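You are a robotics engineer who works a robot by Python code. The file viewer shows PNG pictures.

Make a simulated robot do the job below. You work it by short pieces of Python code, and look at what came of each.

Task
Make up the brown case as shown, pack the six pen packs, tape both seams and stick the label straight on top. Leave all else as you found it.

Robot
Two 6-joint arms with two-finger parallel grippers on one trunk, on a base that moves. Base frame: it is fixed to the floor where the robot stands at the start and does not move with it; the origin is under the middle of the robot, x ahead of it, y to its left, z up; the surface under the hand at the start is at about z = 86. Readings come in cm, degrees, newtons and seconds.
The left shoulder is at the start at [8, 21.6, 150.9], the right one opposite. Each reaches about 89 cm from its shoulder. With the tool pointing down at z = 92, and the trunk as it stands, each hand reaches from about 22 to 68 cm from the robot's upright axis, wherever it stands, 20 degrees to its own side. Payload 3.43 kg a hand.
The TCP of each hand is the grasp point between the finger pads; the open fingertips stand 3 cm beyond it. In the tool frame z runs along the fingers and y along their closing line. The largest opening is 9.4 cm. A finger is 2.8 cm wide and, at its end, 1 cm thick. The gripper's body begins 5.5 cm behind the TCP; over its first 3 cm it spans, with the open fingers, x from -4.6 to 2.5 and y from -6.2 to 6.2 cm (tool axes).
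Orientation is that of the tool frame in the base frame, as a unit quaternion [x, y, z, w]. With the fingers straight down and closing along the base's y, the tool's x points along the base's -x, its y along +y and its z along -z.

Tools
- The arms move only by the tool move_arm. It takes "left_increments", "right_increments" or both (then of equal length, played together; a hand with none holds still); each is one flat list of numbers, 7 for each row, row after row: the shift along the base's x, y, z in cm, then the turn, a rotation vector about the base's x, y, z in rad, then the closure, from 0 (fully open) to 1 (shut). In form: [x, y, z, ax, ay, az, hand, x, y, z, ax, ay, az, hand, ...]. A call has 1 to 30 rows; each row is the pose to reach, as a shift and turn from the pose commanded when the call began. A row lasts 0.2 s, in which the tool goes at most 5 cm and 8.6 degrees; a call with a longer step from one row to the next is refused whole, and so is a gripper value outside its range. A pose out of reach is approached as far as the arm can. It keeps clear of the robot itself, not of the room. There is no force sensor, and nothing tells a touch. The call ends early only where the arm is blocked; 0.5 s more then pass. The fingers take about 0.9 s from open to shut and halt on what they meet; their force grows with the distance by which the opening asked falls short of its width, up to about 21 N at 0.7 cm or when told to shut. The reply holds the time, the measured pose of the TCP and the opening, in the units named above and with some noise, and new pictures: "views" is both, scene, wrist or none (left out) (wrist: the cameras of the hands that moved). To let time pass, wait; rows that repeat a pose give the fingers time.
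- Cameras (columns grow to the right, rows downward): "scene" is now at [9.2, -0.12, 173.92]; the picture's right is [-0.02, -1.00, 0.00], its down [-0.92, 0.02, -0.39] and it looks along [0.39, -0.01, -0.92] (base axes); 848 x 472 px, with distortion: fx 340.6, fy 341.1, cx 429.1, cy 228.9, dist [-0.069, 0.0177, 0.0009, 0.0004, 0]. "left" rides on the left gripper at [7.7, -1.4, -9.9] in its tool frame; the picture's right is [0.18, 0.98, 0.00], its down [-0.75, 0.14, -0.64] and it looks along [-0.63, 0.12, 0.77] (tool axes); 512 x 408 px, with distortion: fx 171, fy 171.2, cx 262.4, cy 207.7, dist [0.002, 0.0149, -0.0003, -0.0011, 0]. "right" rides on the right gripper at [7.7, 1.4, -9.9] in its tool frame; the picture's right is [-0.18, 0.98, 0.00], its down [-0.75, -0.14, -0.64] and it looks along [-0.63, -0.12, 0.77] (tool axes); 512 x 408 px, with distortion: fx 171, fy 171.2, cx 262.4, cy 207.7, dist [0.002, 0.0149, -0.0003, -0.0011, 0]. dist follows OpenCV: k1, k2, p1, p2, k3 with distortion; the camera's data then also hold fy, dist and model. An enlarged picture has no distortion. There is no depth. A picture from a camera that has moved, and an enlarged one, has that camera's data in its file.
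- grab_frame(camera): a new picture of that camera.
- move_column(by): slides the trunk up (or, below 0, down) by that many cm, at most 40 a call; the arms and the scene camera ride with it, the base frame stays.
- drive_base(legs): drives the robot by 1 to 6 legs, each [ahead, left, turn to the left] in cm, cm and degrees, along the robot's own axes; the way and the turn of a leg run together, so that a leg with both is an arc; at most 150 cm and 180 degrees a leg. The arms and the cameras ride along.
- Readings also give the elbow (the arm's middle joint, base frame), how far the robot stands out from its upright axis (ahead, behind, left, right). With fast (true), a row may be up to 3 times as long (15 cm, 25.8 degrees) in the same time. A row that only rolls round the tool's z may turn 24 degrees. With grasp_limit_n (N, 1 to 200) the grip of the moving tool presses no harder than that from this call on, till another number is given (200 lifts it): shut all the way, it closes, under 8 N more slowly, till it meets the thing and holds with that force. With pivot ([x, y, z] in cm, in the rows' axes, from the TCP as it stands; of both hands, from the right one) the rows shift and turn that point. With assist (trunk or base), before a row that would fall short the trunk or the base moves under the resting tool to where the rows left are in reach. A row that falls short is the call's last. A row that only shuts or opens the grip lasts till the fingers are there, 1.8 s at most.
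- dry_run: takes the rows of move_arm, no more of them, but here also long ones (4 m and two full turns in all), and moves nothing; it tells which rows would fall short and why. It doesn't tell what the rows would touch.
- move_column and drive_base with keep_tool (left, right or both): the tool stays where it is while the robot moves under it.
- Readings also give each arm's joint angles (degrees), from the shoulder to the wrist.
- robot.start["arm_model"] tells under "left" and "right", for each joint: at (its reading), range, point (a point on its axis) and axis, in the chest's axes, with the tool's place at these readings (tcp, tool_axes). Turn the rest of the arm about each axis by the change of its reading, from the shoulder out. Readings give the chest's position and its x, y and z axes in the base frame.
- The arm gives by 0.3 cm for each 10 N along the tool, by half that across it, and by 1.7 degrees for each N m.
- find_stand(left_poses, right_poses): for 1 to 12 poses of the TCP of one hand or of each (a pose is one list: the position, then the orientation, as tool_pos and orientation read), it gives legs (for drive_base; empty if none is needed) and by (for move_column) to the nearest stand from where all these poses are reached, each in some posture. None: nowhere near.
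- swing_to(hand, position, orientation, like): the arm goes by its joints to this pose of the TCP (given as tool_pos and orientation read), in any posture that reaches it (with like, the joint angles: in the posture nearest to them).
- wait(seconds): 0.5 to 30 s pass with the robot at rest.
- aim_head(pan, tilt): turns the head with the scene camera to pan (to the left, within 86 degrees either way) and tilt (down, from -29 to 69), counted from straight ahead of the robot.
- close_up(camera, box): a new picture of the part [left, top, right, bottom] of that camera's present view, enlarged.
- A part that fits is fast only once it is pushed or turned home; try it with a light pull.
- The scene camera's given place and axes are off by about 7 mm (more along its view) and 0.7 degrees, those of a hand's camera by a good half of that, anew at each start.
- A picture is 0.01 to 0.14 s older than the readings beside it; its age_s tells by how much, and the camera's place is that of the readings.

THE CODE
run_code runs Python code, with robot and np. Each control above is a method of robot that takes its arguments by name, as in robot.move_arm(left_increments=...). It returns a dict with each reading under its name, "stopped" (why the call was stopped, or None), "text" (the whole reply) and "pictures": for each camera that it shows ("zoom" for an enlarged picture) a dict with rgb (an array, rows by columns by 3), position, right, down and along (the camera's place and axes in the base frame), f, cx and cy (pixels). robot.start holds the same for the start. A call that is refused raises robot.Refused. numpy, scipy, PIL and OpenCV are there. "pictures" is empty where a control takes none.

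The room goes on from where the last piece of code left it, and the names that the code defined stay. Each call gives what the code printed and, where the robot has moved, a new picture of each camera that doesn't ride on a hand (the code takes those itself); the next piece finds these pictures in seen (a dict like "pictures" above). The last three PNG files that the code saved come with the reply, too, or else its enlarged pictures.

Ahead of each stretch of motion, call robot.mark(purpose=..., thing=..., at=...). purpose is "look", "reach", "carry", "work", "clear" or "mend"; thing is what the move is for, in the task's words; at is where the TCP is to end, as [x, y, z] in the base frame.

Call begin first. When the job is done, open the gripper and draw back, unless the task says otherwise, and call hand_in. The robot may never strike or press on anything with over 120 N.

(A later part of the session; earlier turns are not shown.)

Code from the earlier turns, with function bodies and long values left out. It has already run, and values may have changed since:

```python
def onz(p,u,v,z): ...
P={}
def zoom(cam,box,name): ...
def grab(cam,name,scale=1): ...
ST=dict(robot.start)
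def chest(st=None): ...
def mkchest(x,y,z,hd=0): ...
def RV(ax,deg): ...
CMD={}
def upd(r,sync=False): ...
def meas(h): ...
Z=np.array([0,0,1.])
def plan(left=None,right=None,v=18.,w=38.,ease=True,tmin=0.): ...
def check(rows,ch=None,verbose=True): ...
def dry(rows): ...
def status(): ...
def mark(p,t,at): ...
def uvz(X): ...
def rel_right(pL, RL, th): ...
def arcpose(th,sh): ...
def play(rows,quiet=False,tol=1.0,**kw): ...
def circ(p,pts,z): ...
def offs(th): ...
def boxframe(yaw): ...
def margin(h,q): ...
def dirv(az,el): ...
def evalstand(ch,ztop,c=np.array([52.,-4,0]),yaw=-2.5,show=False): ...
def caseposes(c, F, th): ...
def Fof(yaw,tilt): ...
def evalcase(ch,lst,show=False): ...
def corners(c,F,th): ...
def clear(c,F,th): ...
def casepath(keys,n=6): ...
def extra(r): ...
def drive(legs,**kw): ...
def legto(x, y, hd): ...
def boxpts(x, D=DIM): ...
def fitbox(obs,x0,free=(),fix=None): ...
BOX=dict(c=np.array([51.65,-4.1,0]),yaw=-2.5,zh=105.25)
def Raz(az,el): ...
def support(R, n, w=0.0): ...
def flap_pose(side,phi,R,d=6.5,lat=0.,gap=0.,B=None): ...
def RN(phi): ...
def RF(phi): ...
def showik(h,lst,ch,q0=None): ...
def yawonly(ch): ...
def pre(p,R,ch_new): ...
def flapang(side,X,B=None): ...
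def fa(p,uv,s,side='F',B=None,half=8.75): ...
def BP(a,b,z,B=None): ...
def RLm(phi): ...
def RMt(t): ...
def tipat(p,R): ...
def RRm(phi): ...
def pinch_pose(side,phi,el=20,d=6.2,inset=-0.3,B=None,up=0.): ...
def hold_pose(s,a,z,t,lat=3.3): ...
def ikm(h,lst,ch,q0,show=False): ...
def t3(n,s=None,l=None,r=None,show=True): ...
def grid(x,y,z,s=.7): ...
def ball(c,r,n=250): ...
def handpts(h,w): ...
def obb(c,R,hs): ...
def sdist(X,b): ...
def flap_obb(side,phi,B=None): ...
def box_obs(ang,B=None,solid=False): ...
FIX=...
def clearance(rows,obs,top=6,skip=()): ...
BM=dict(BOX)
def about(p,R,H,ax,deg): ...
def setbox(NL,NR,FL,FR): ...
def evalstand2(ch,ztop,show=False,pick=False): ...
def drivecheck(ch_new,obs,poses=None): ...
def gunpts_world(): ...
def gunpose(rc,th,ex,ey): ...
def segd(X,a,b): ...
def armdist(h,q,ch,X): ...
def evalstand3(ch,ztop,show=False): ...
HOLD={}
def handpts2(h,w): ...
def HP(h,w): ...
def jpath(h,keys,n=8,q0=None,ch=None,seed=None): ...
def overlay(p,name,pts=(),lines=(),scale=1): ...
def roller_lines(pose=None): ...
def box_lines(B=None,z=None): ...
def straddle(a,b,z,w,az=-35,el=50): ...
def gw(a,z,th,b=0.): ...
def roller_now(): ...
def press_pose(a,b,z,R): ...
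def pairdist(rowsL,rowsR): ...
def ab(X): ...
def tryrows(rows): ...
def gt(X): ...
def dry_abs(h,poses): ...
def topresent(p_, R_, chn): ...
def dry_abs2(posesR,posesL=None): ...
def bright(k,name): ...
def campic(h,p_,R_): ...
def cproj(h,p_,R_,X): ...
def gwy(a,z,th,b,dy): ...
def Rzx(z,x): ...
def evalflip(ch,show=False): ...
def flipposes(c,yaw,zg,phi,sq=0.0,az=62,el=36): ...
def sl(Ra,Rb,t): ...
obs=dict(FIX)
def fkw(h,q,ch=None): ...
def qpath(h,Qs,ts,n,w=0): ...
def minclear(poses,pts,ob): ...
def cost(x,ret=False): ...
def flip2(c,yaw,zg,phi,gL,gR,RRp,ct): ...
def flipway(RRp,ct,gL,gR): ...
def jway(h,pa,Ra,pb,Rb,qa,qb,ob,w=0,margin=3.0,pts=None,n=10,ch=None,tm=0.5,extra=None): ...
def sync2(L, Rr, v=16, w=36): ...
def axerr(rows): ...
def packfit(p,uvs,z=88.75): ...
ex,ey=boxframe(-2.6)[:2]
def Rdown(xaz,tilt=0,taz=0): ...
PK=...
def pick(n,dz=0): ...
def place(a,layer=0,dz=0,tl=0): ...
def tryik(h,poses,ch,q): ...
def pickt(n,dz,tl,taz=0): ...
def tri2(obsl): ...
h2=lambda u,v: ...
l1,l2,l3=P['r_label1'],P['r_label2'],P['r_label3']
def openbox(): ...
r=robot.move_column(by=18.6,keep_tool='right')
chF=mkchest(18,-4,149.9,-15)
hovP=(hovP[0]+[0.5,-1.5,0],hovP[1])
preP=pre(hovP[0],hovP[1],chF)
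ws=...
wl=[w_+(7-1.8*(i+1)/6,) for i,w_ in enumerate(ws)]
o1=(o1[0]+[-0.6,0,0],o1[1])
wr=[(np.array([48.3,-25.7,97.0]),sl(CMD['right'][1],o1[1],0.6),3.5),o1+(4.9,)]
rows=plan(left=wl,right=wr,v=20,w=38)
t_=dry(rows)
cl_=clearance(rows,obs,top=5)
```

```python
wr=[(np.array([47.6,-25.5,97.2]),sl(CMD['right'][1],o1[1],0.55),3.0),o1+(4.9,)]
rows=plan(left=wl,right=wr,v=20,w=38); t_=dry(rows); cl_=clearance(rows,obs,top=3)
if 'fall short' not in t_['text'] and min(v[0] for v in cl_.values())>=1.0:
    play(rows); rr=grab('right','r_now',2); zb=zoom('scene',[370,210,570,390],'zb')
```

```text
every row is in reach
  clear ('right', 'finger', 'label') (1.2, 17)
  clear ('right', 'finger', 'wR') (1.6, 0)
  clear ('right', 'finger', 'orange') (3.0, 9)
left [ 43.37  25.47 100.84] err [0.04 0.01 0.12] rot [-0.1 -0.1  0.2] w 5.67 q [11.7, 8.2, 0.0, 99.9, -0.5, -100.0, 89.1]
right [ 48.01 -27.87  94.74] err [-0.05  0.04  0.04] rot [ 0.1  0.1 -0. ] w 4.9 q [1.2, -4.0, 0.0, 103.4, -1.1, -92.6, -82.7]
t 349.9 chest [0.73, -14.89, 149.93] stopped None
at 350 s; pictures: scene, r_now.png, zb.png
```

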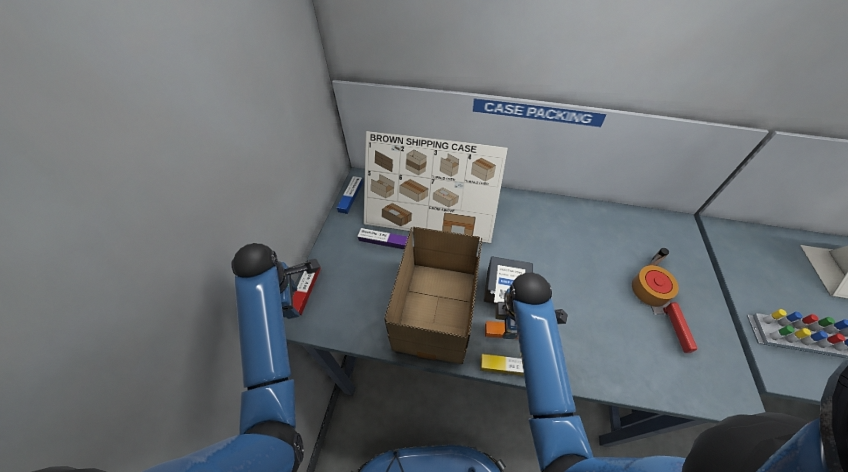

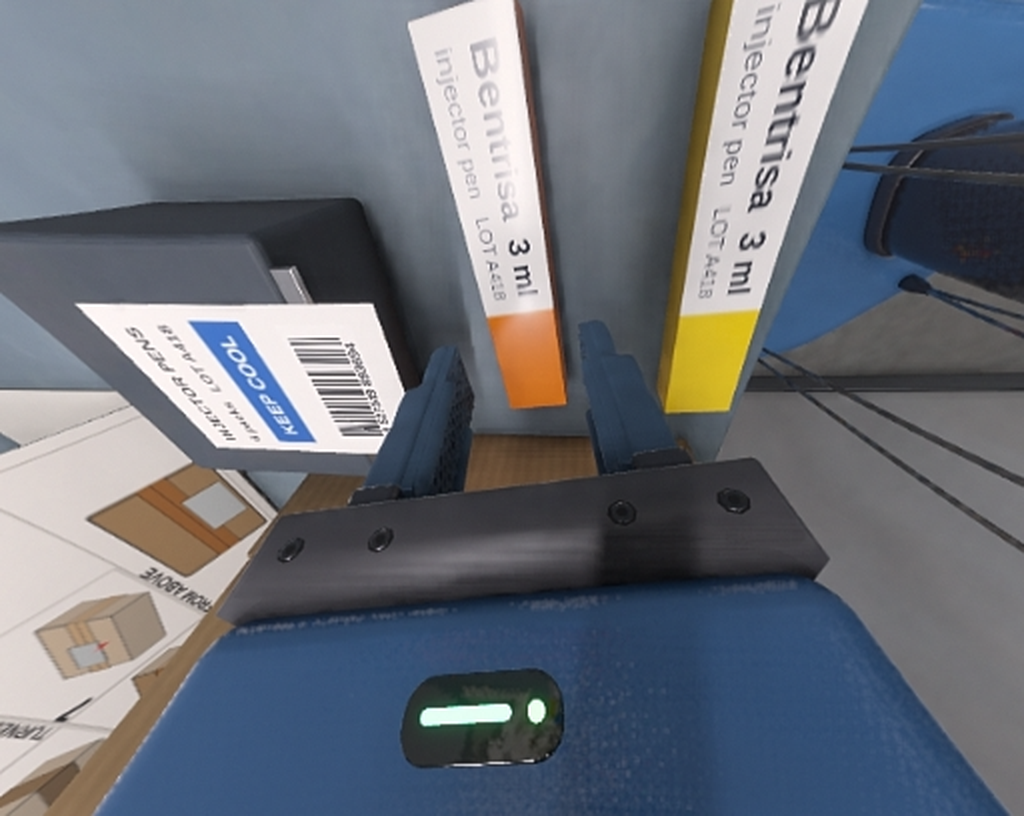

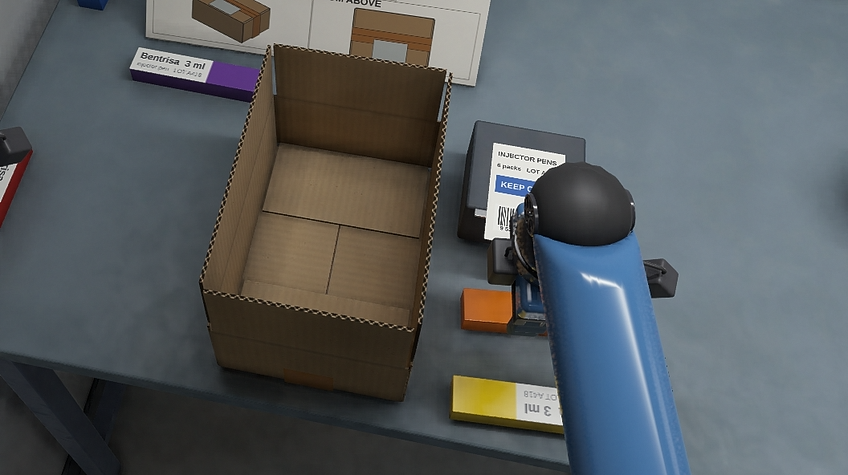

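```python
rr=P['r_now']; P['r_label4']=rr
o=[onz(rr,*h2(*uv),88.75) for uv in ((408,22),(511,408),(566,404))]; print(np.round(o,2))
y_=[onz(rr,*h2(*uv),88.75) for uv in ((667,412),(729,410),(680,318),(758,311))]; print(np.round(y_,2))
print([onz(rr,*h2(*uv),93.65).round(2) for uv in ((77,305),(374,304),(217,448))])
o0=pickt('orange',0.1,3); print(o0[0])
rows=plan(right=[(o0[0]+[-0.1,0,2.3],sl(o1[1],o0[1],0.6),4.9),o0+(4.9,)],v=10); clearance(rows,obs,top=3,skip=('orange',))
play(rows,quiet=True)
play(plan(right=[o0+(2.85,0.2)]))
rr=grab('right','r_now',2)
```

```text
[[ 50.99 -38.56  88.75]
 [ 50.1  -23.03  88.75]
 [ 46.77 -23.24  88.75]]
[[ 41.06 -22.49  88.75]
 [ 37.82 -22.56  88.75]
 [ 41.26 -28.21  88.75]
 [ 38.01 -28.3   88.75]]
[array([ 64.65, -32.43,  93.65]), array([ 52.9 , -31.8 ,  93.65]), array([ 65.21, -24.66,  93.65])]
[ 48.66 -27.91  89.8 ]
  clear ('right', 'finger', 'orange') (0.1, 4)
  clear ('right', 'finger', 'label') (0.5, 4)
  clear ('right', 'finger', 'table') (0.6, 4)
left [ 43.38  25.48 100.85] err [0.05 0.02 0.13] rot [-0.1 -0.1  0.2] w 5.23 q [11.7, 8.2, 0.0, 99.9, -0.5, -100.0, 89.1]
right [ 48.53 -28.    89.94] err [-0.13 -0.09  0.14] rot [ 0.1 -0.1  0.1] w 3.33 q [1.8, -0.9, 0.0, 91.6, -0.4, -87.6, -83.2]
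t 352.6 chest [0.73, -14.89, 149.93] stopped None
at 353 s; pictures: scene, r_now.png
```

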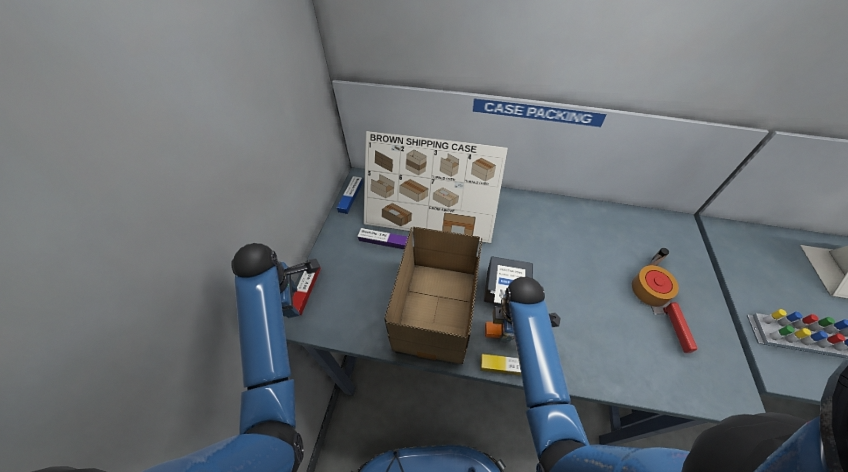

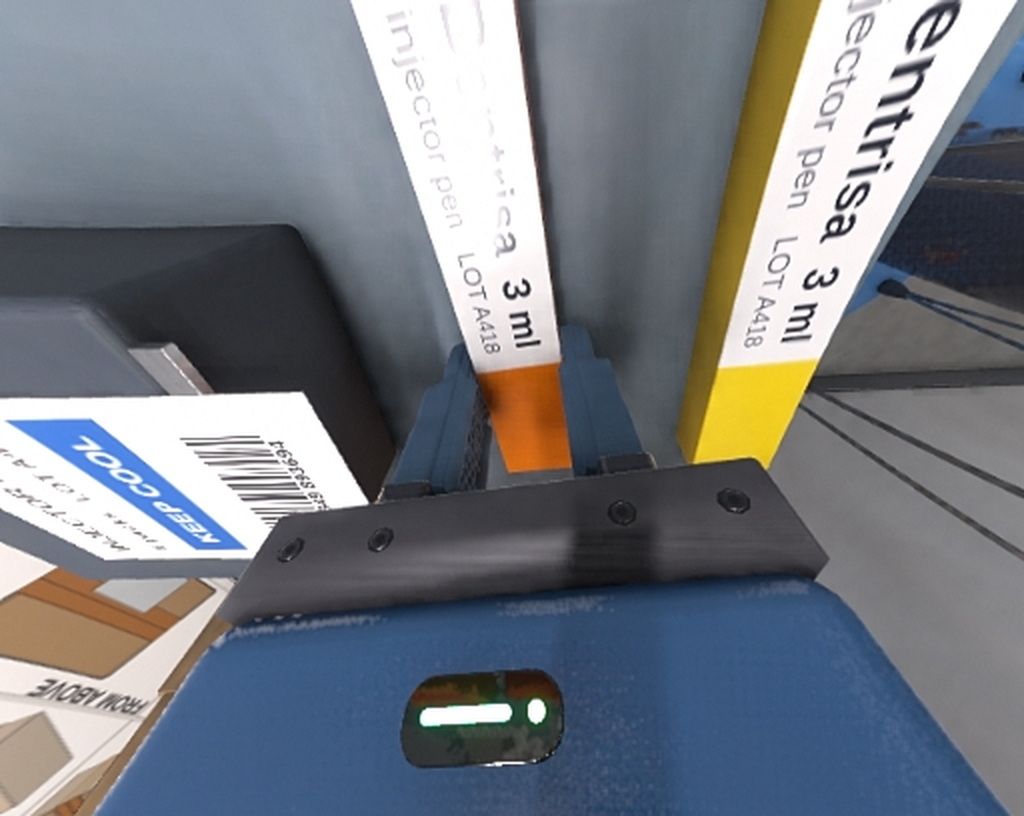

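```python
def packpts(off,zb_):
    xs=np.linspace(off-7.8,off+7.8,17); P_=[]
    for x in xs:
        for y in (-1.7,0,1.7):
            for z in (zb_-2.7,zb_): P_.append([x,y,z])
    return np.array(P_)
HOLD['right']={'pack':packpts(2.9,3.89)}
def slot(a,zfloor,tl,off,zb_,dz=0.0):
    R=Rdown(BOX['yaw']-90,tl,BOX['yaw'])
    bottom=BP(a,0,zfloor+1.7*abs(np.sin(np.radians(tl)))+dz)
    return bottom-R@np.array([off,0,zb_]),R
ob3={k:v for k,v in obs.items() if k!='orange'}
p0,R0=CMD['right']
s=lambda a,z,tl:slot(a,z,tl,2.9,3.89)
wr=[(p0+[-0.3,0,3],R0,2.85),(p0+[-0.8,0.3,12],RV(dirv(-90,0),5)@R0,2.85),(np.array([48,-24.5,111.3]),sl(RV(dirv(-90,0),12)@R0,s(-3,107,12)[1],0.3),2.85),s(-2.5,107.1,11)+(2.85,),s(-2.8,102,6)+(2.85,),s(-4.5,94,0)+(2.85,),s(-7.2,88.3,-5)+(2.85,),s(-7.35,86.85,-5)+(2.85,0.6)]
rows=plan(right=wr,v=18,w=35); check(rows); t_=dry(rows); cl_=clearance(rows,ob3,top=10); print(len(rows['right']))
```

```text
right rows 22 err 0.81 maxstep 7.4 
  min [ -28.   -3.    0.   74.   -8. -115.  -83.] max [  2.  17.   0. 127.   3. -89. -48.] end [-27.  15.   0.  74.   3. -92. -48.]
right hand would fall short: row 8, 9, 10, 11, 12 (row 8: joint 5 at its end (1 is at the shoulder); short by 1.1 cm and 0.0 degrees; another posture of the arm reaches the last pose; with assist the robot looks for a place from which the rows are in reach)
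  clear ('right', 'pack', 'table') (0.2, 0)
  clear ('right', 'cam', 'wR') (0.8, 17)
  clear ('right', 'pack', 'wR') (0.8, 12)
  clear ('right', 'finger', 'table') (1.1, 0)
  clear ('right', 'body', 'wN') (1.2, 21)
  clear ('right', 'pack', 'wL') (1.2, 21)
  clear ('right', 'finger', 'label') (1.5, 0)
  clear ('right', 'body', 'wL') (1.5, 21)
  clear ('right', 'wrist', 'wL') (2.1, 21)
  clear ('right', 'body', 'label') (2.2, 0)
22
at 353 s; pictures: scene
```

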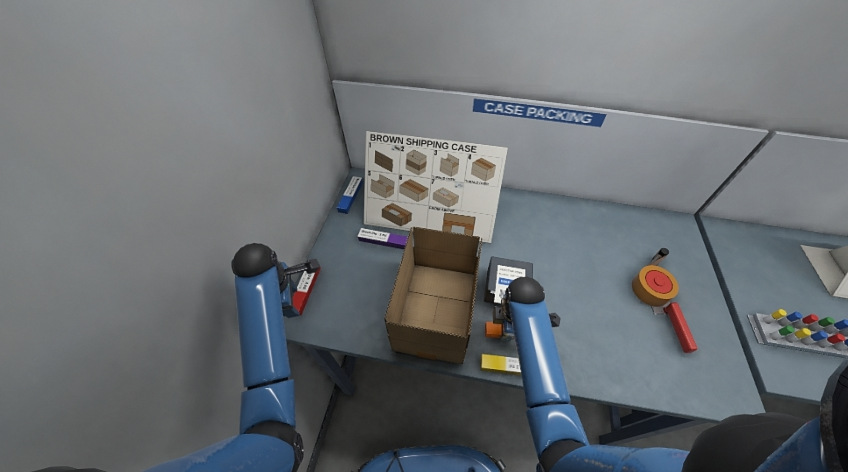

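```python
def intobox(p0,R0,a,zf,tl_end,off,zb_,w,lean=19,a_in=-2.0,back=-0.8):
    s=lambda a_,z,tl:slot(a_,z,tl,off,zb_)
    top=s(a_in,107.3,lean)
    return [(p0+[back*0.4,0,3],R0,w),(p0+[back,0.0,12],RV(dirv(-90,0),lean*0.45)@R0,w),(p0*[1,1,0]+[back*0.5,0,0]+(top[0]-p0)*[0.15,0.15,0]+[0,0,top[0][2]+0.2],sl(RV(dirv(-90,0),lean-3)@R0,top[1],0.4),w),
            (p0*[1,1,0]+(top[0]-p0)*[0.8,0.85,0]+[0,0,top[0][2]+0.5],top[1],w),top+(w,),s(a_in-0.3,102,lean*0.55)+(w,),s((a_in+a)/2,94,(tl_end+3)/2)+(w,),s(a*0.98,zf+1.5,tl_end)+(w,),s(a,zf+0.05,tl_end)+(w,0.6)]
wr=intobox(p0,R0,-7.35,86.8,-5,2.9,3.89,2.85)
rows=plan(right=wr,v=18,w=35); check(rows); t_=dry(rows); cl_=clearance(rows,ob3,top=7); print(len(rows['right']))
if 'fall short' not in t_['text'] and min(v[0] for k,v in cl_.items() if k[2] in('wL','wR','wN','wF','label'))>=0.75:
    mark('carry','orange pen pack',wr[-1][0]); play(rows)
    rr=grab('right','r_now',2); zb=zoom('scene',[370,210,570,390],'zb')
```

```text
right rows 22 err 0.0 maxstep 8.2 
  min [ -30.   -5.    0.   74.  -14. -113.  -83.] max [  2.  15.   0. 129.   3. -89. -48.] end [-27.  15.   0.  74.   3. -92. -48.]
every row is in reach
  clear ('right', 'pack', 'table') (0.2, 0)
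  clear ('right', 'cam', 'wR') (0.8, 17)
  clear ('right', 'finger', 'table') (1.1, 0)
  clear ('right', 'pack', 'wR') (1.1, 12)
  clear ('right', 'body', 'wN') (1.2, 21)
  clear ('right', 'pack', 'wL') (1.2, 21)
  clear ('right', 'finger', 'label') (1.5, 0)
22
left [ 43.39  25.49 100.85] err [0.06 0.03 0.13] rot [-0.1 -0.1  0.2] w 5.23 q [11.7, 8.2, 0.0, 99.9, -0.5, -100.0, 89.1]
right [45.49 -5.98 90.85] err [-0.14  0.05 -0.02] rot [-0.  -0.2  0.1] w 3.3 q [-27.5, 14.6, 0.0, 74.1, 3.2, -92.4, -48.0]
t 357.2 chest [0.75, -14.88, 149.93] stopped None
at 357 s; pictures: scene, r_now.png, zb.png
```

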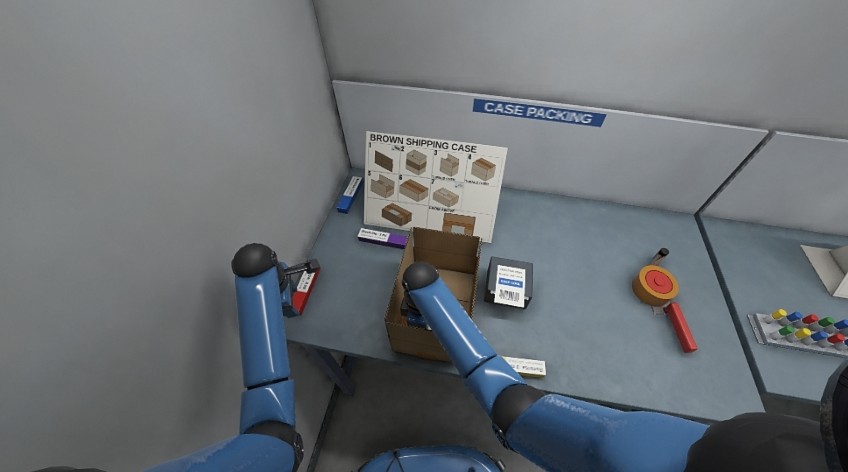

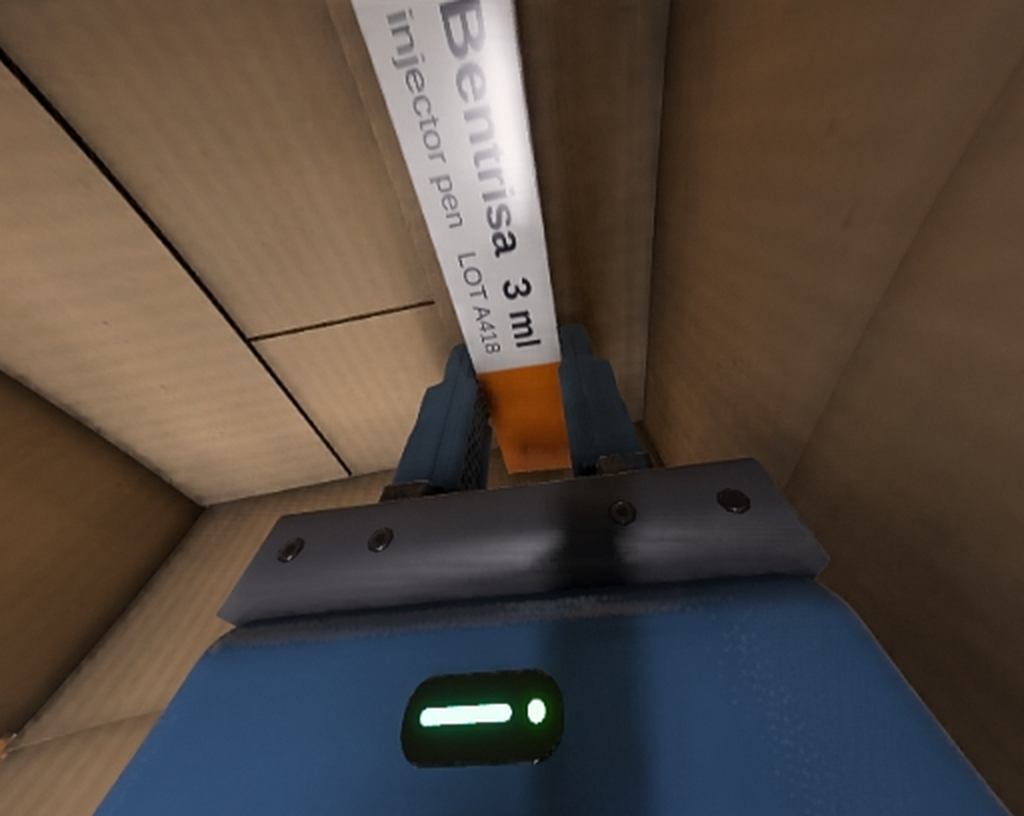

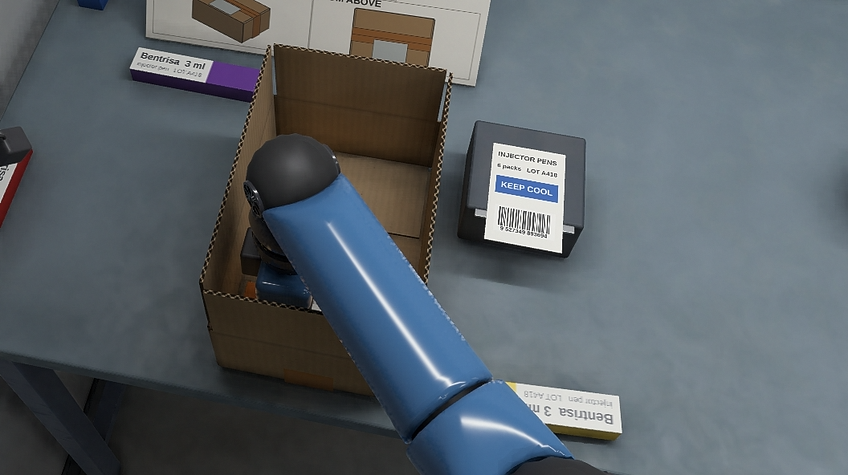

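```python
p0,R0=CMD['right']
mark('clear','orange pen pack',p0+[0,0,4])
play(plan(right=[(p0,R0,4.1,0.2)]),quiet=True); print(ST['right_grip_width'])
HOLD.pop('right')
s=lambda a_,z,tl:slot(a_,z,tl,2.9,3.89)
PK['yellow']=((39.5,-30.3),-89.0)
y1=pickt('yellow',4.5,2); y0=pickt('yellow',0.0,0)
top=s(-3,106.2,17)
wr=[(p0-R0[:,2]*3.2,R0,4.1),s(-4.8,95,0)+(4.3,),s(-3.3,102,10)+(4.6,),top+(5,),(np.array([44,-22,110.6]),sl(top[1],pickt('yellow',20,17)[1],0.7),5.3),pickt('yellow',17,12)+(5.3,),y1+(5.3,),y0+(5.3,0.5)]
rows=plan(right=wr,v=20,w=36); check(rows); t_=dry(rows); cl_=clearance(rows,ob3,top=7); print(len(rows['right']))
if 'fall short' not in t_['text'] and min(v[0] for k,v in cl_.items() if k[2] in('wL','wR','wN','wF','label'))>=0.75:
    mark('reach','yellow pen pack',y0[0]); play(rows)
    rr=grab('right','r_now',2); zb=zoom('scene',[370,210,570,390],'zb')
```

```text
4.11
right rows 19 err 0.0 maxstep 7.7 
  min [ -32.  -16.    0.   76.  -13. -113.  -76.] max [ -3.  15.   0. 135.   3. -90. -48.] end [ -3. -13.   0. 103.   0. -90. -76.]
every row is in reach
  clear ('right', 'finger', 'table') (0.7, 18)
  clear ('right', 'finger', 'yellow') (0.8, 17)
  clear ('right', 'cam', 'wR') (0.8, 0)
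  clear ('right', 'finger', 'wR') (1.2, 9)
  clear ('right', 'body', 'wN') (1.2, 0)
  clear ('right', 'body', 'wL') (1.5, 2)
  clear ('right', 'wrist', 'wL') (2.1, 0)
19
left [ 43.35  25.44 100.86] err [ 0.02 -0.02  0.14] rot [-0.1 -0.1  0.2] w 5.23 q [11.7, 8.2, 0.0, 100.0, -0.5, -100.0, 89.2]
right [ 39.27 -27.09  89.7 ] err [-0.18  0.11  0.  ] rot [-0.2 -0.1 -0. ] w 5.31 q [-3.1, -13.2, 0.0, 103.4, -0.2, -90.1, -75.7]
t 362.3 chest [0.73, -14.89, 149.93] stopped None
at 362 s; pictures: scene, r_now.png, zb.png
```

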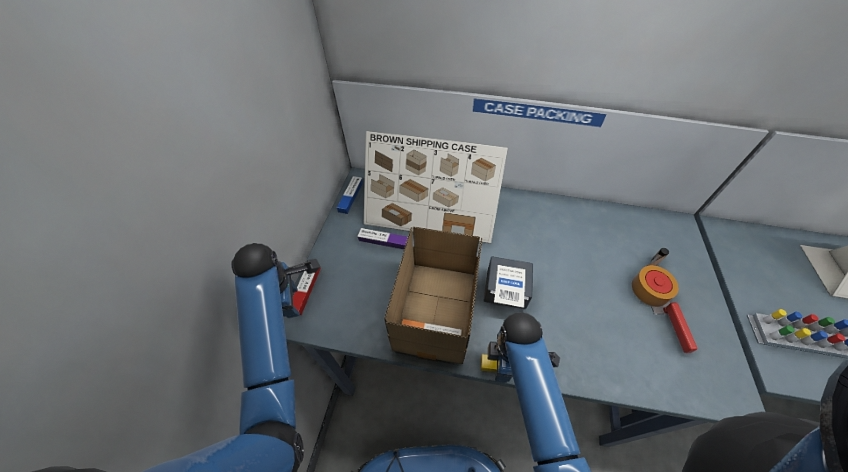

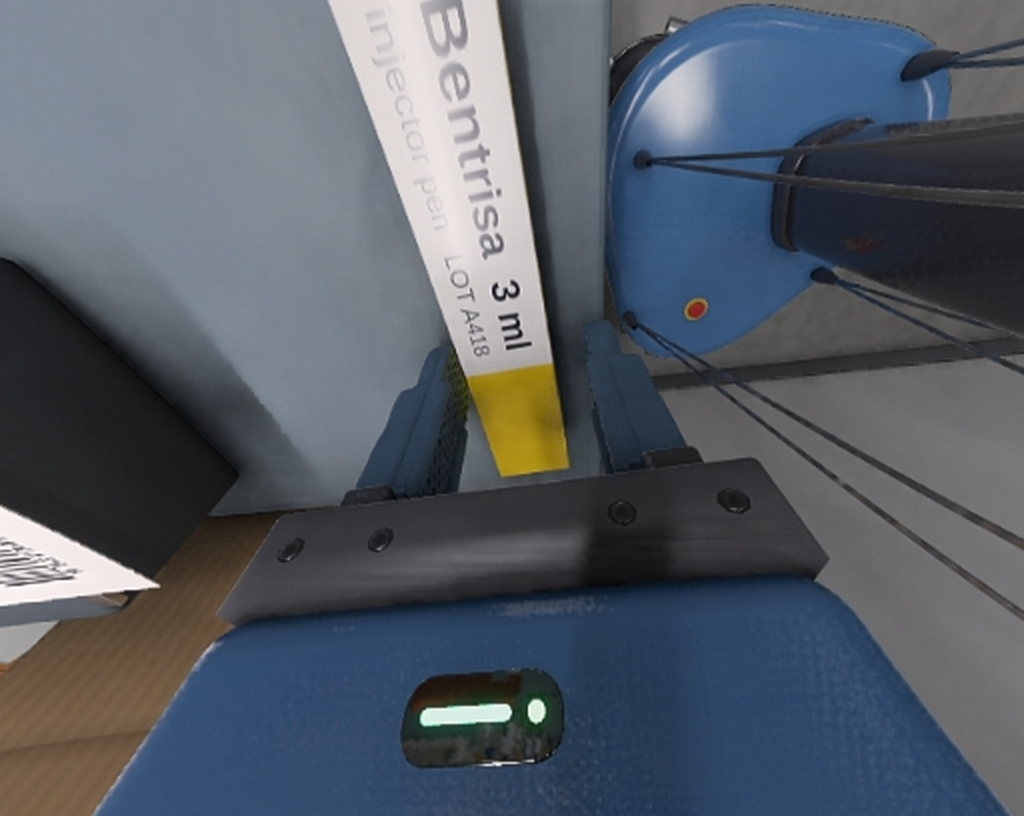

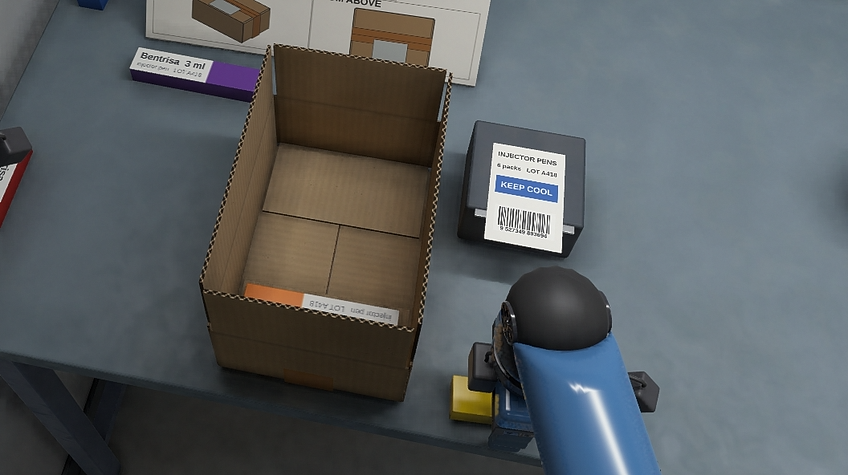

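```python
print([np.round(ab(onz(P['zb'],*uv,89.5)),2) for uv in ((246,283),(399,311))])
p0,R0=CMD['right']
play(plan(right=[(p0,R0,2.85,0.2)]),quiet=True); print(ST['right_grip_width'])
if 3.1<ST['right_grip_width']<3.5:
    HOLD['right']={'pack':packpts(3.15,3.65)}
    ob3={k:v for k,v in obs.items() if k not in('orange','yellow')}
    ob3['p1']=obb(BP(-7.45,0,88.15),np.c_[ex,ey,Z],np.array([1.7,7.8,1.35]))
    wr=intobox(p0,R0,-2.4,86.42,0,3.15,3.65,2.85,lean=20,a_in=-1.5,back=0.8)
    rows=plan(right=wr,v=18,w=35); check(rows); t_=dry(rows); cl_=clearance(rows,ob3,top=7); print(len(rows['right']))
    if 'fall short' not in t_['text'] and min(v[0] for k,v in cl_.items() if k[2] in('wL','wR','wN','wF','label'))>=0.75:
        mark('carry','yellow pen pack',wr[-1][0]); play(rows)
        rr=grab('right','r_now',2)
```

```text
[array([-6.07,  8.04, 89.5 ]), array([-6.05, -7.67, 89.5 ])]
3.29
right rows 23 err 0.0 maxstep 8.0 
  min [ -31.  -15.    0.   66.  -15. -114.  -76.] max [ -3.  19.   0. 138.   0. -85. -49.] end [-25.  19.   0.  66.   0. -85. -50.]
every row is in reach
  clear ('right', 'pack', 'table') (0.4, 0)
  clear ('right', 'finger', 'p1') (0.7, 22)
  clear ('right', 'pack', 'wR') (1.0, 13)
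  clear ('right', 'finger', 'table') (1.1, 0)
  clear ('right', 'cam', 'wR') (1.1, 22)
  clear ('right', 'body', 'wL') (1.2, 16)
  clear ('right', 'pack', 'wL') (1.2, 22)
23
left [ 43.37  25.46 100.85] err [0.04 0.   0.13] rot [-0.1 -0.1  0.2] w 5.23 q [11.7, 8.2, 0.0, 100.0, -0.5, -100.0, 89.2]
right [50.14 -6.21 90.24] err [-0.11 -0.22  0.12] rot [-0.2  0.1  0. ] w 3.29 q [-25.2, 18.8, 0.0, 66.7, -0.1, -85.7, -49.9]
t 368.7 chest [0.75, -14.87, 149.93] stopped None
at 369 s; pictures: scene, r_now.png
```

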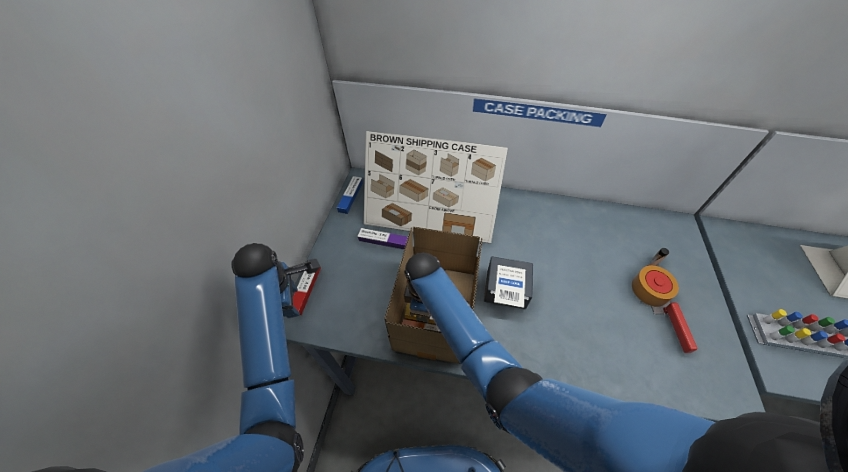

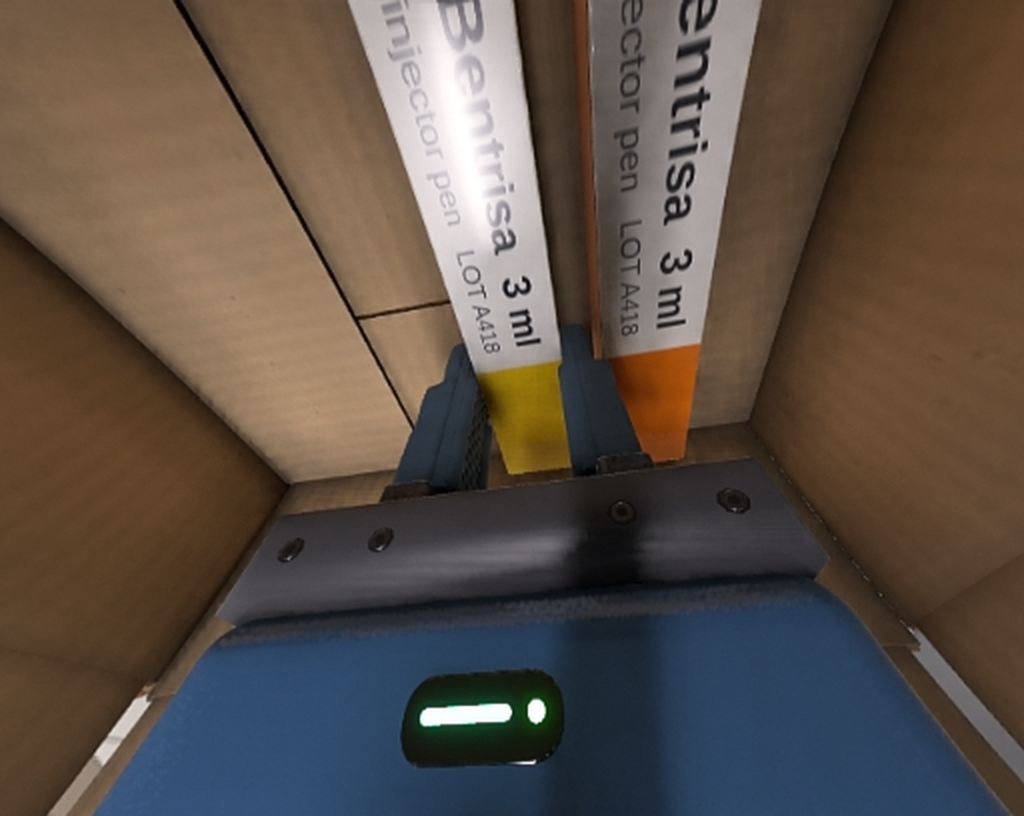

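```python
p0,R0=CMD['right']
mark('clear','yellow pen pack',p0+[0,0,20])
play(plan(right=[(p0,R0,3.95,0.2)]),quiet=True); print(ST['right_grip_width'])
HOLD.pop('right')
c0,A0=chest()
pP=c0+A0@np.array([45,-24,-28.]); RP=A0@Rdown(-90,55,0)
s=lambda a_,z,tl:slot(a_,z,tl,3.15,3.65)
wr=[(p0+[0,0,3.5],R0,3.95),s(-2.2,96,2)+(3.9,),s(-1.5,103,12)+(3.5,),s(-1,108,24)+(3,),(np.array([51.5,-15,118.]),sl(s(-1,108,24)[1],RP,0.6),1.5),(pP,RP,0)]
rows=plan(right=wr,v=20,w=36); check(rows); t_=dry(rows); cl_=clearance(rows,ob3,top=4); print(len(rows['right']),pP)
if 'fall short' not in t_['text'] and min(v[0] for k,v in cl_.items() if k[2] in('wL','wR','wN','wF','label'))>=0.75:
    play(rows)
    chF=mkchest(18.5,-6,149.9,-17)
    drivecheck(chF,ob3); print(pre(*CMD['left'],chF)[0])
    zb=zoom('scene',[370,210,570,390],'zb')
```

```text
3.98
right rows 15 err 0.69 maxstep 8.6 
  min [ -32.  -13.    0.   68.  -20. -108.  -95.] max [  7.  19.   0. 147.   6. -79. -50.] end [  7. -13.   0. 147.   6. -79. -95.]
right hand would fall short: row 14, 15, 16 (row 14: joint 3 at its end (1 is at the shoulder); short by 1.4 cm and 1.0 degrees; no clear posture reaches the last pose from here; it does with the base 0.0 cm ahead and 10.0 to the left; it does with the tool turned by [3.0, -15.0, 0.0] degrees about the base axes; with assist the robot looks for a place from which the rows are in reach)
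  clear ('right', 'finger', 'p1') (0.3, 0)
  clear ('right', 'cam', 'wR') (1.1, 1)
  clear ('right', 'body', 'wL') (1.2, 0)
  clear ('right', 'finger', 'table') (1.6, 0)
15 [ 49.79 -28.86 121.92]
at 369 s; pictures: scene
```

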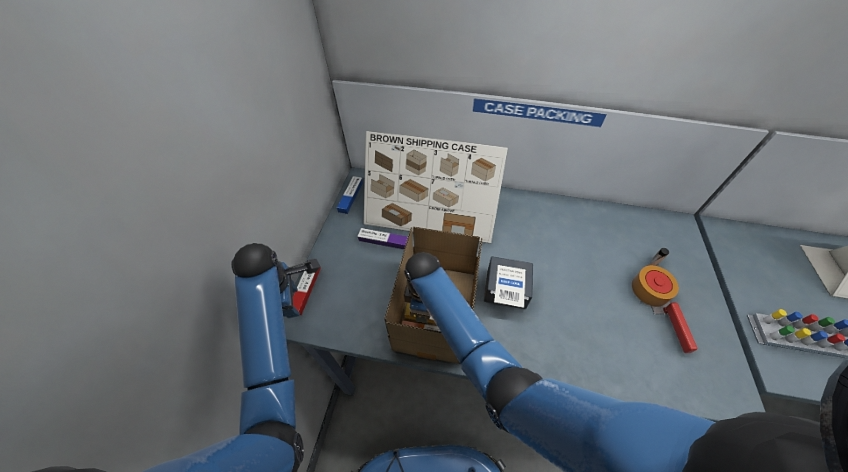

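```python
pP=c0+A0@np.array([50,-24,-28.]); RP=A0@Rdown(-90,52,0)
wr=[(p0+[0,0,3.5],R0,3.95),s(-2.2,96,2)+(3.9,),s(-1.5,103,12)+(3.5,),s(-0.5,108,24)+(3,),(np.array([54,-15,118.]),sl(s(-1,108,24)[1],RP,0.6),1.5),(pP,RP,0)]
rows=plan(right=wr,v=20,w=36); check(rows); t_=dry(rows); cl_=clearance(rows,ob3,top=4); print(len(rows['right']),pP)
if 'fall short' not in t_['text'] and min(v[0] for k,v in cl_.items() if k[2] in('wL','wR','wN','wF','label'))>=0.75:
    play(rows)
    chF=mkchest(18.5,-6,149.9,-17)
    drivecheck(chF,ob3); print(pre(*CMD['left'],chF)[0])
    zb=zoom('scene',[370,210,570,390],'zb')
```

```text
right rows 15 err 0.0 maxstep 7.7 
  min [ -32.   -3.    0.   68.  -19. -107.  -94.] max [  5.  19.   0. 141.   4. -86. -50.] end [  5.  -3.   0. 141.   4. -86. -94.]
every row is in reach
  clear ('right', 'finger', 'p1') (0.3, 0)
  clear ('right', 'cam', 'wR') (1.1, 1)
  clear ('right', 'body', 'wL') (1.2, 0)
  clear ('right', 'finger', 'table') (1.6, 0)
15 [ 54.68 -27.8  121.92]
left [ 43.35  25.45 100.87] err [ 0.02 -0.01  0.15] rot [-0.1 -0.1  0.2] w 5.23 q [11.7, 8.2, 0.0, 100.0, -0.4, -100.0, 89.2]
right [ 54.73 -27.78 121.93] err [0.05 0.02 0.01] rot [ 0.2  0.4 -0.1] w 0.03 q [5.3, -2.8, 0.0, 140.5, 4.3, -86.2, -93.3]
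t 372.8 chest [0.73, -14.89, 149.93] stopped None
  clear ('left', 'finger', 'poster') (4.9, 11)
  clear ('left', 'body', 'wall') (6.0, 0)
  clear ('left', 'cam', 'wL') (6.0, 9)
  clear ('left', 'cam', 'wF') (6.3, 9)
[  7.08  24.68 100.75]
at 373 s; pictures: scene, zb.png
```

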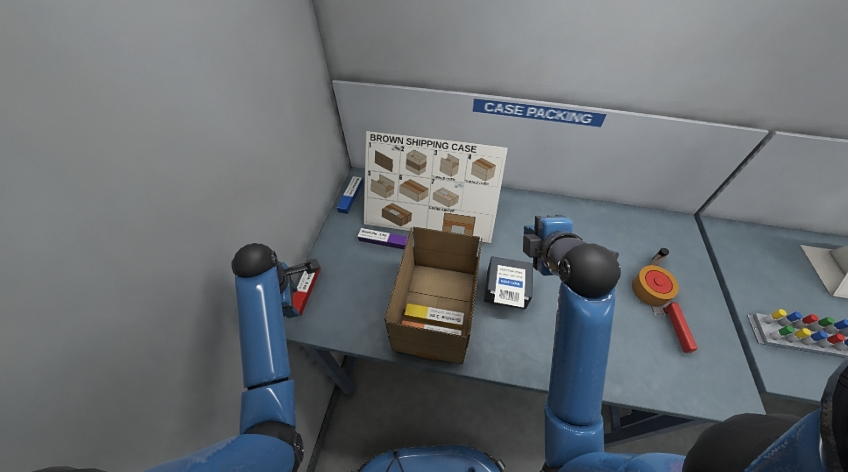

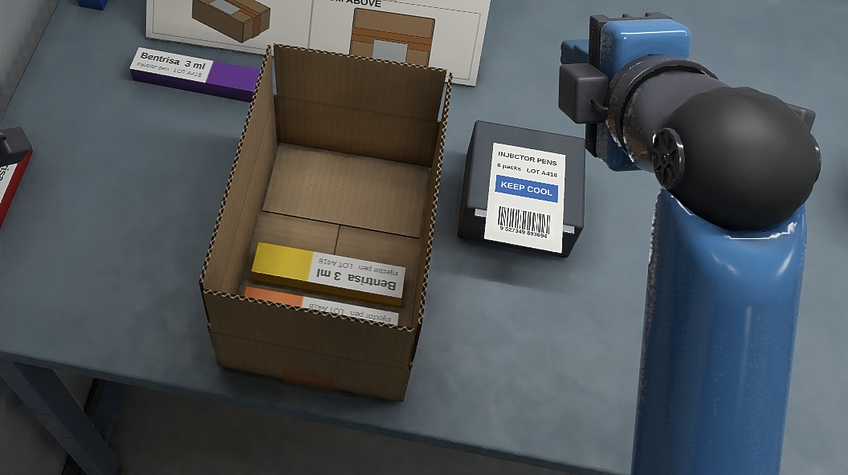

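```python
mark('reach','purple pen pack',pick('purple')[0])
leg=legto(18.2,-6,-17); print(leg)
drive([leg])
r=robot.aim_head(pan=30,tilt=55); upd(r)
for h in ('left','right'): CMD[h]=meas(h)[:2]
sa=grab('scene','s_now',2); ll=grab('left','l_now',2)
```

```text
[17.27, 9.72, -29.18]
left [ 74.97   8.26 100.8 ] err [ 0.07  0.02 -0.02] rot [-0.  -0.2  0.2] w 5.23 q [11.7, 8.2, 0.0, 100.0, -0.5, -100.1, 89.2]
right [ 58.73 -43.72 121.95] err [ 0.03  0.04 -0.04] rot [-0.1  0.2 -0. ] w 0.03 q [5.0, -2.8, 0.0, 140.6, 3.7, -86.0, -93.4]
t 375.1 chest [17.93, -6.1, 149.95] stopped None
[18.12, -6.28, -17.0]
at 376 s; pictures: scene, s_now.png, l_now.png
```

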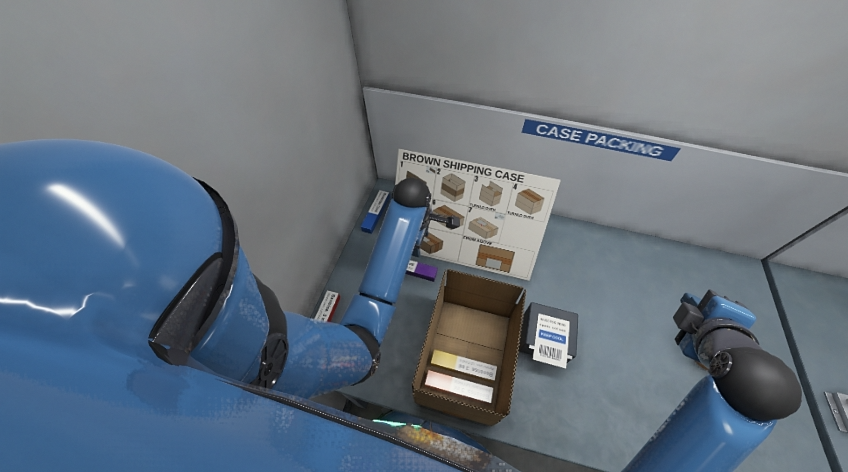

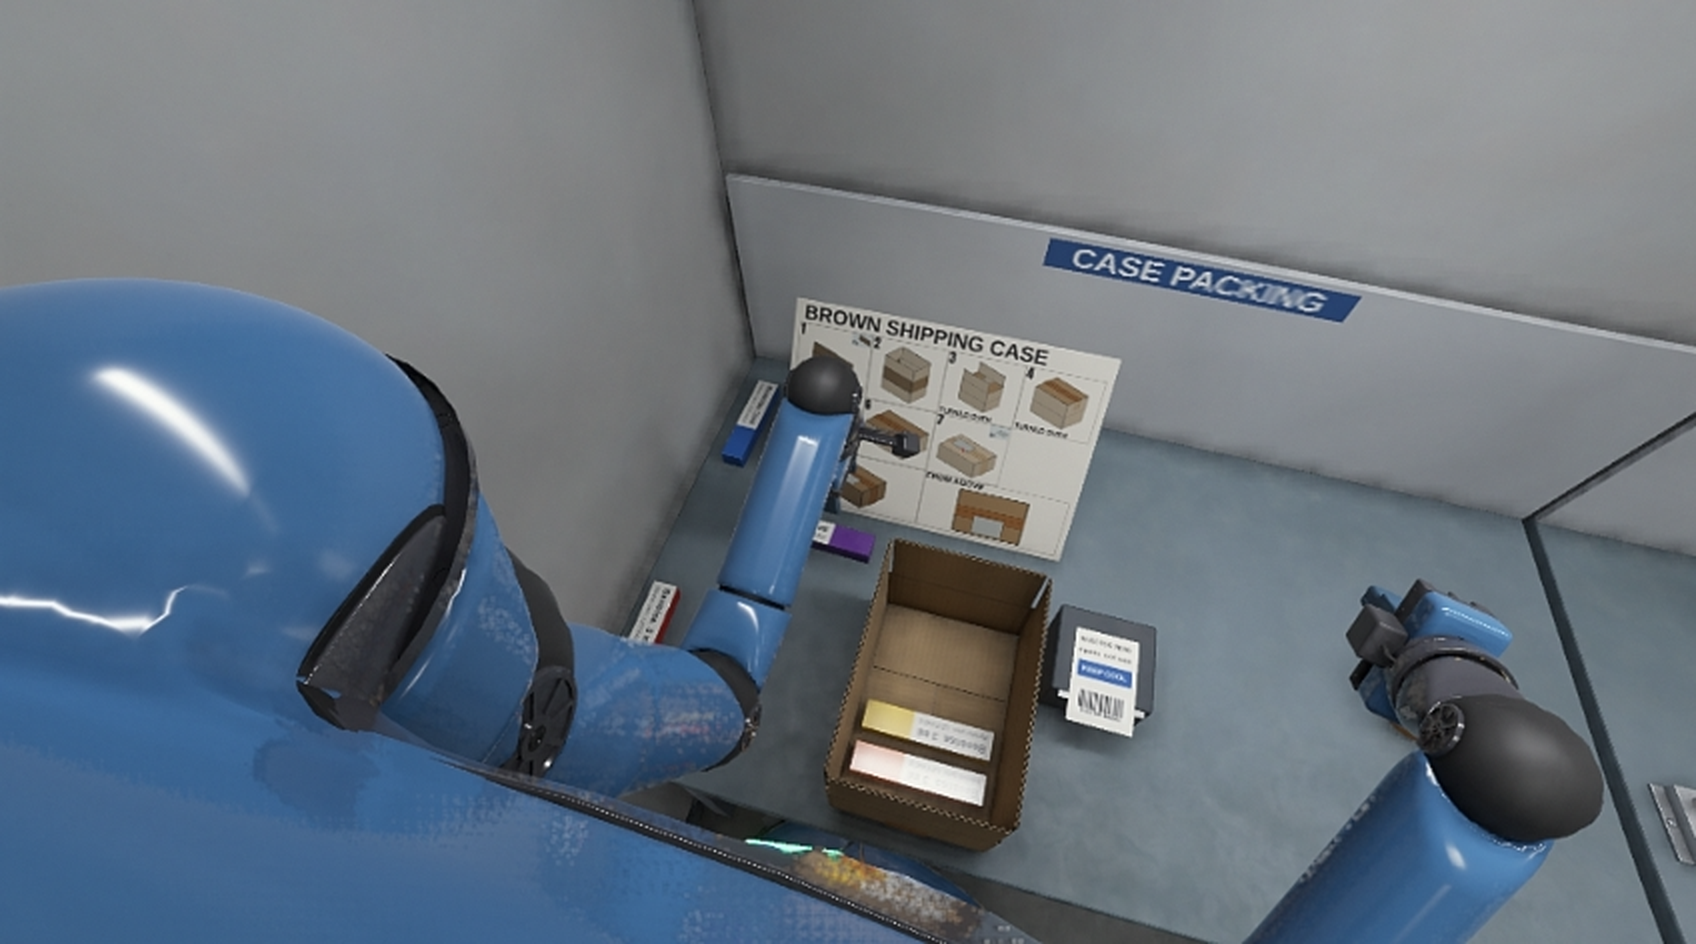

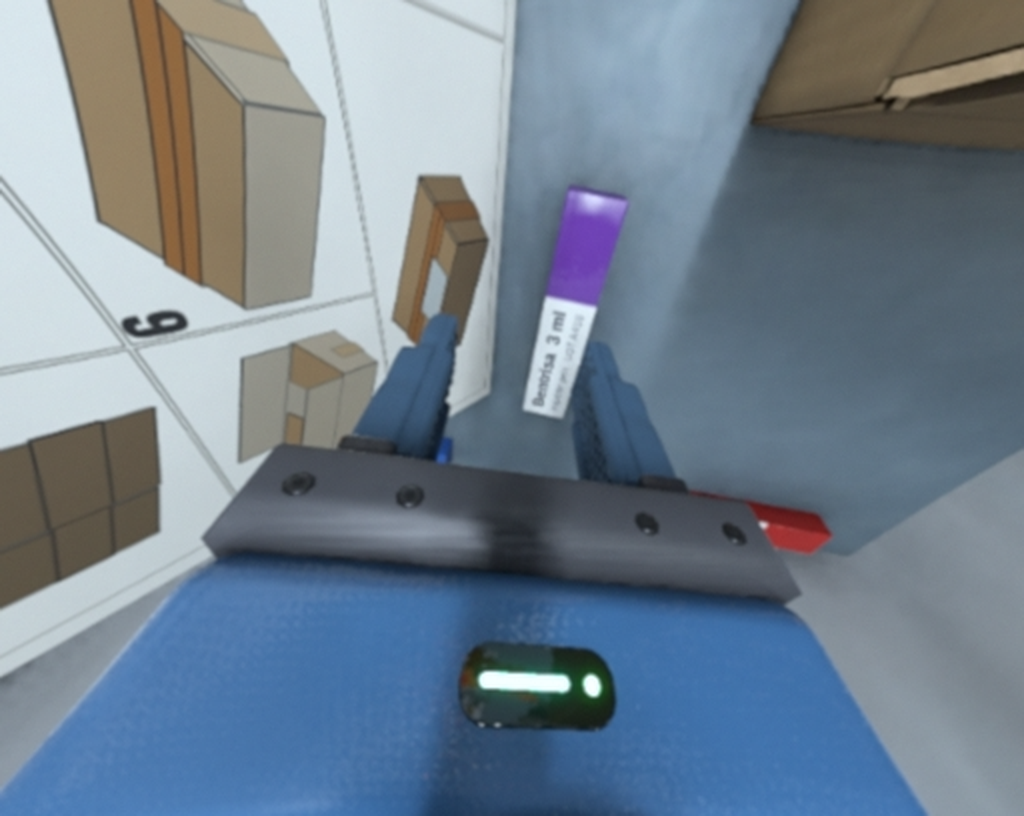

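```python
ll=P['l_now']
cP,azP=packfit(ll,[h2(524,409),h2(569,186),h2(627,197),h2(563,417)])
print([onz(ll,*h2(*uv),86.05).round(2) for uv in ((491,392),(517,2),(753,122))])
zb=zoom('scene',[395,255,545,430],'zb')
zp=zoom('scene',[468,235,522,280],'z_above')
zq=zoom('scene',[345,175,445,290],'z_bl')
```

```text
c [73.88 10.24 88.75] yaw -94.3 L 15.5 W 3.21
[array([79.46, 18.64, 86.05]), array([78.49, -3.98, 86.05]), array([66.04, -0.73, 86.05])]
at 376 s; pictures: zb.png, z_above.png, z_bl.png
```

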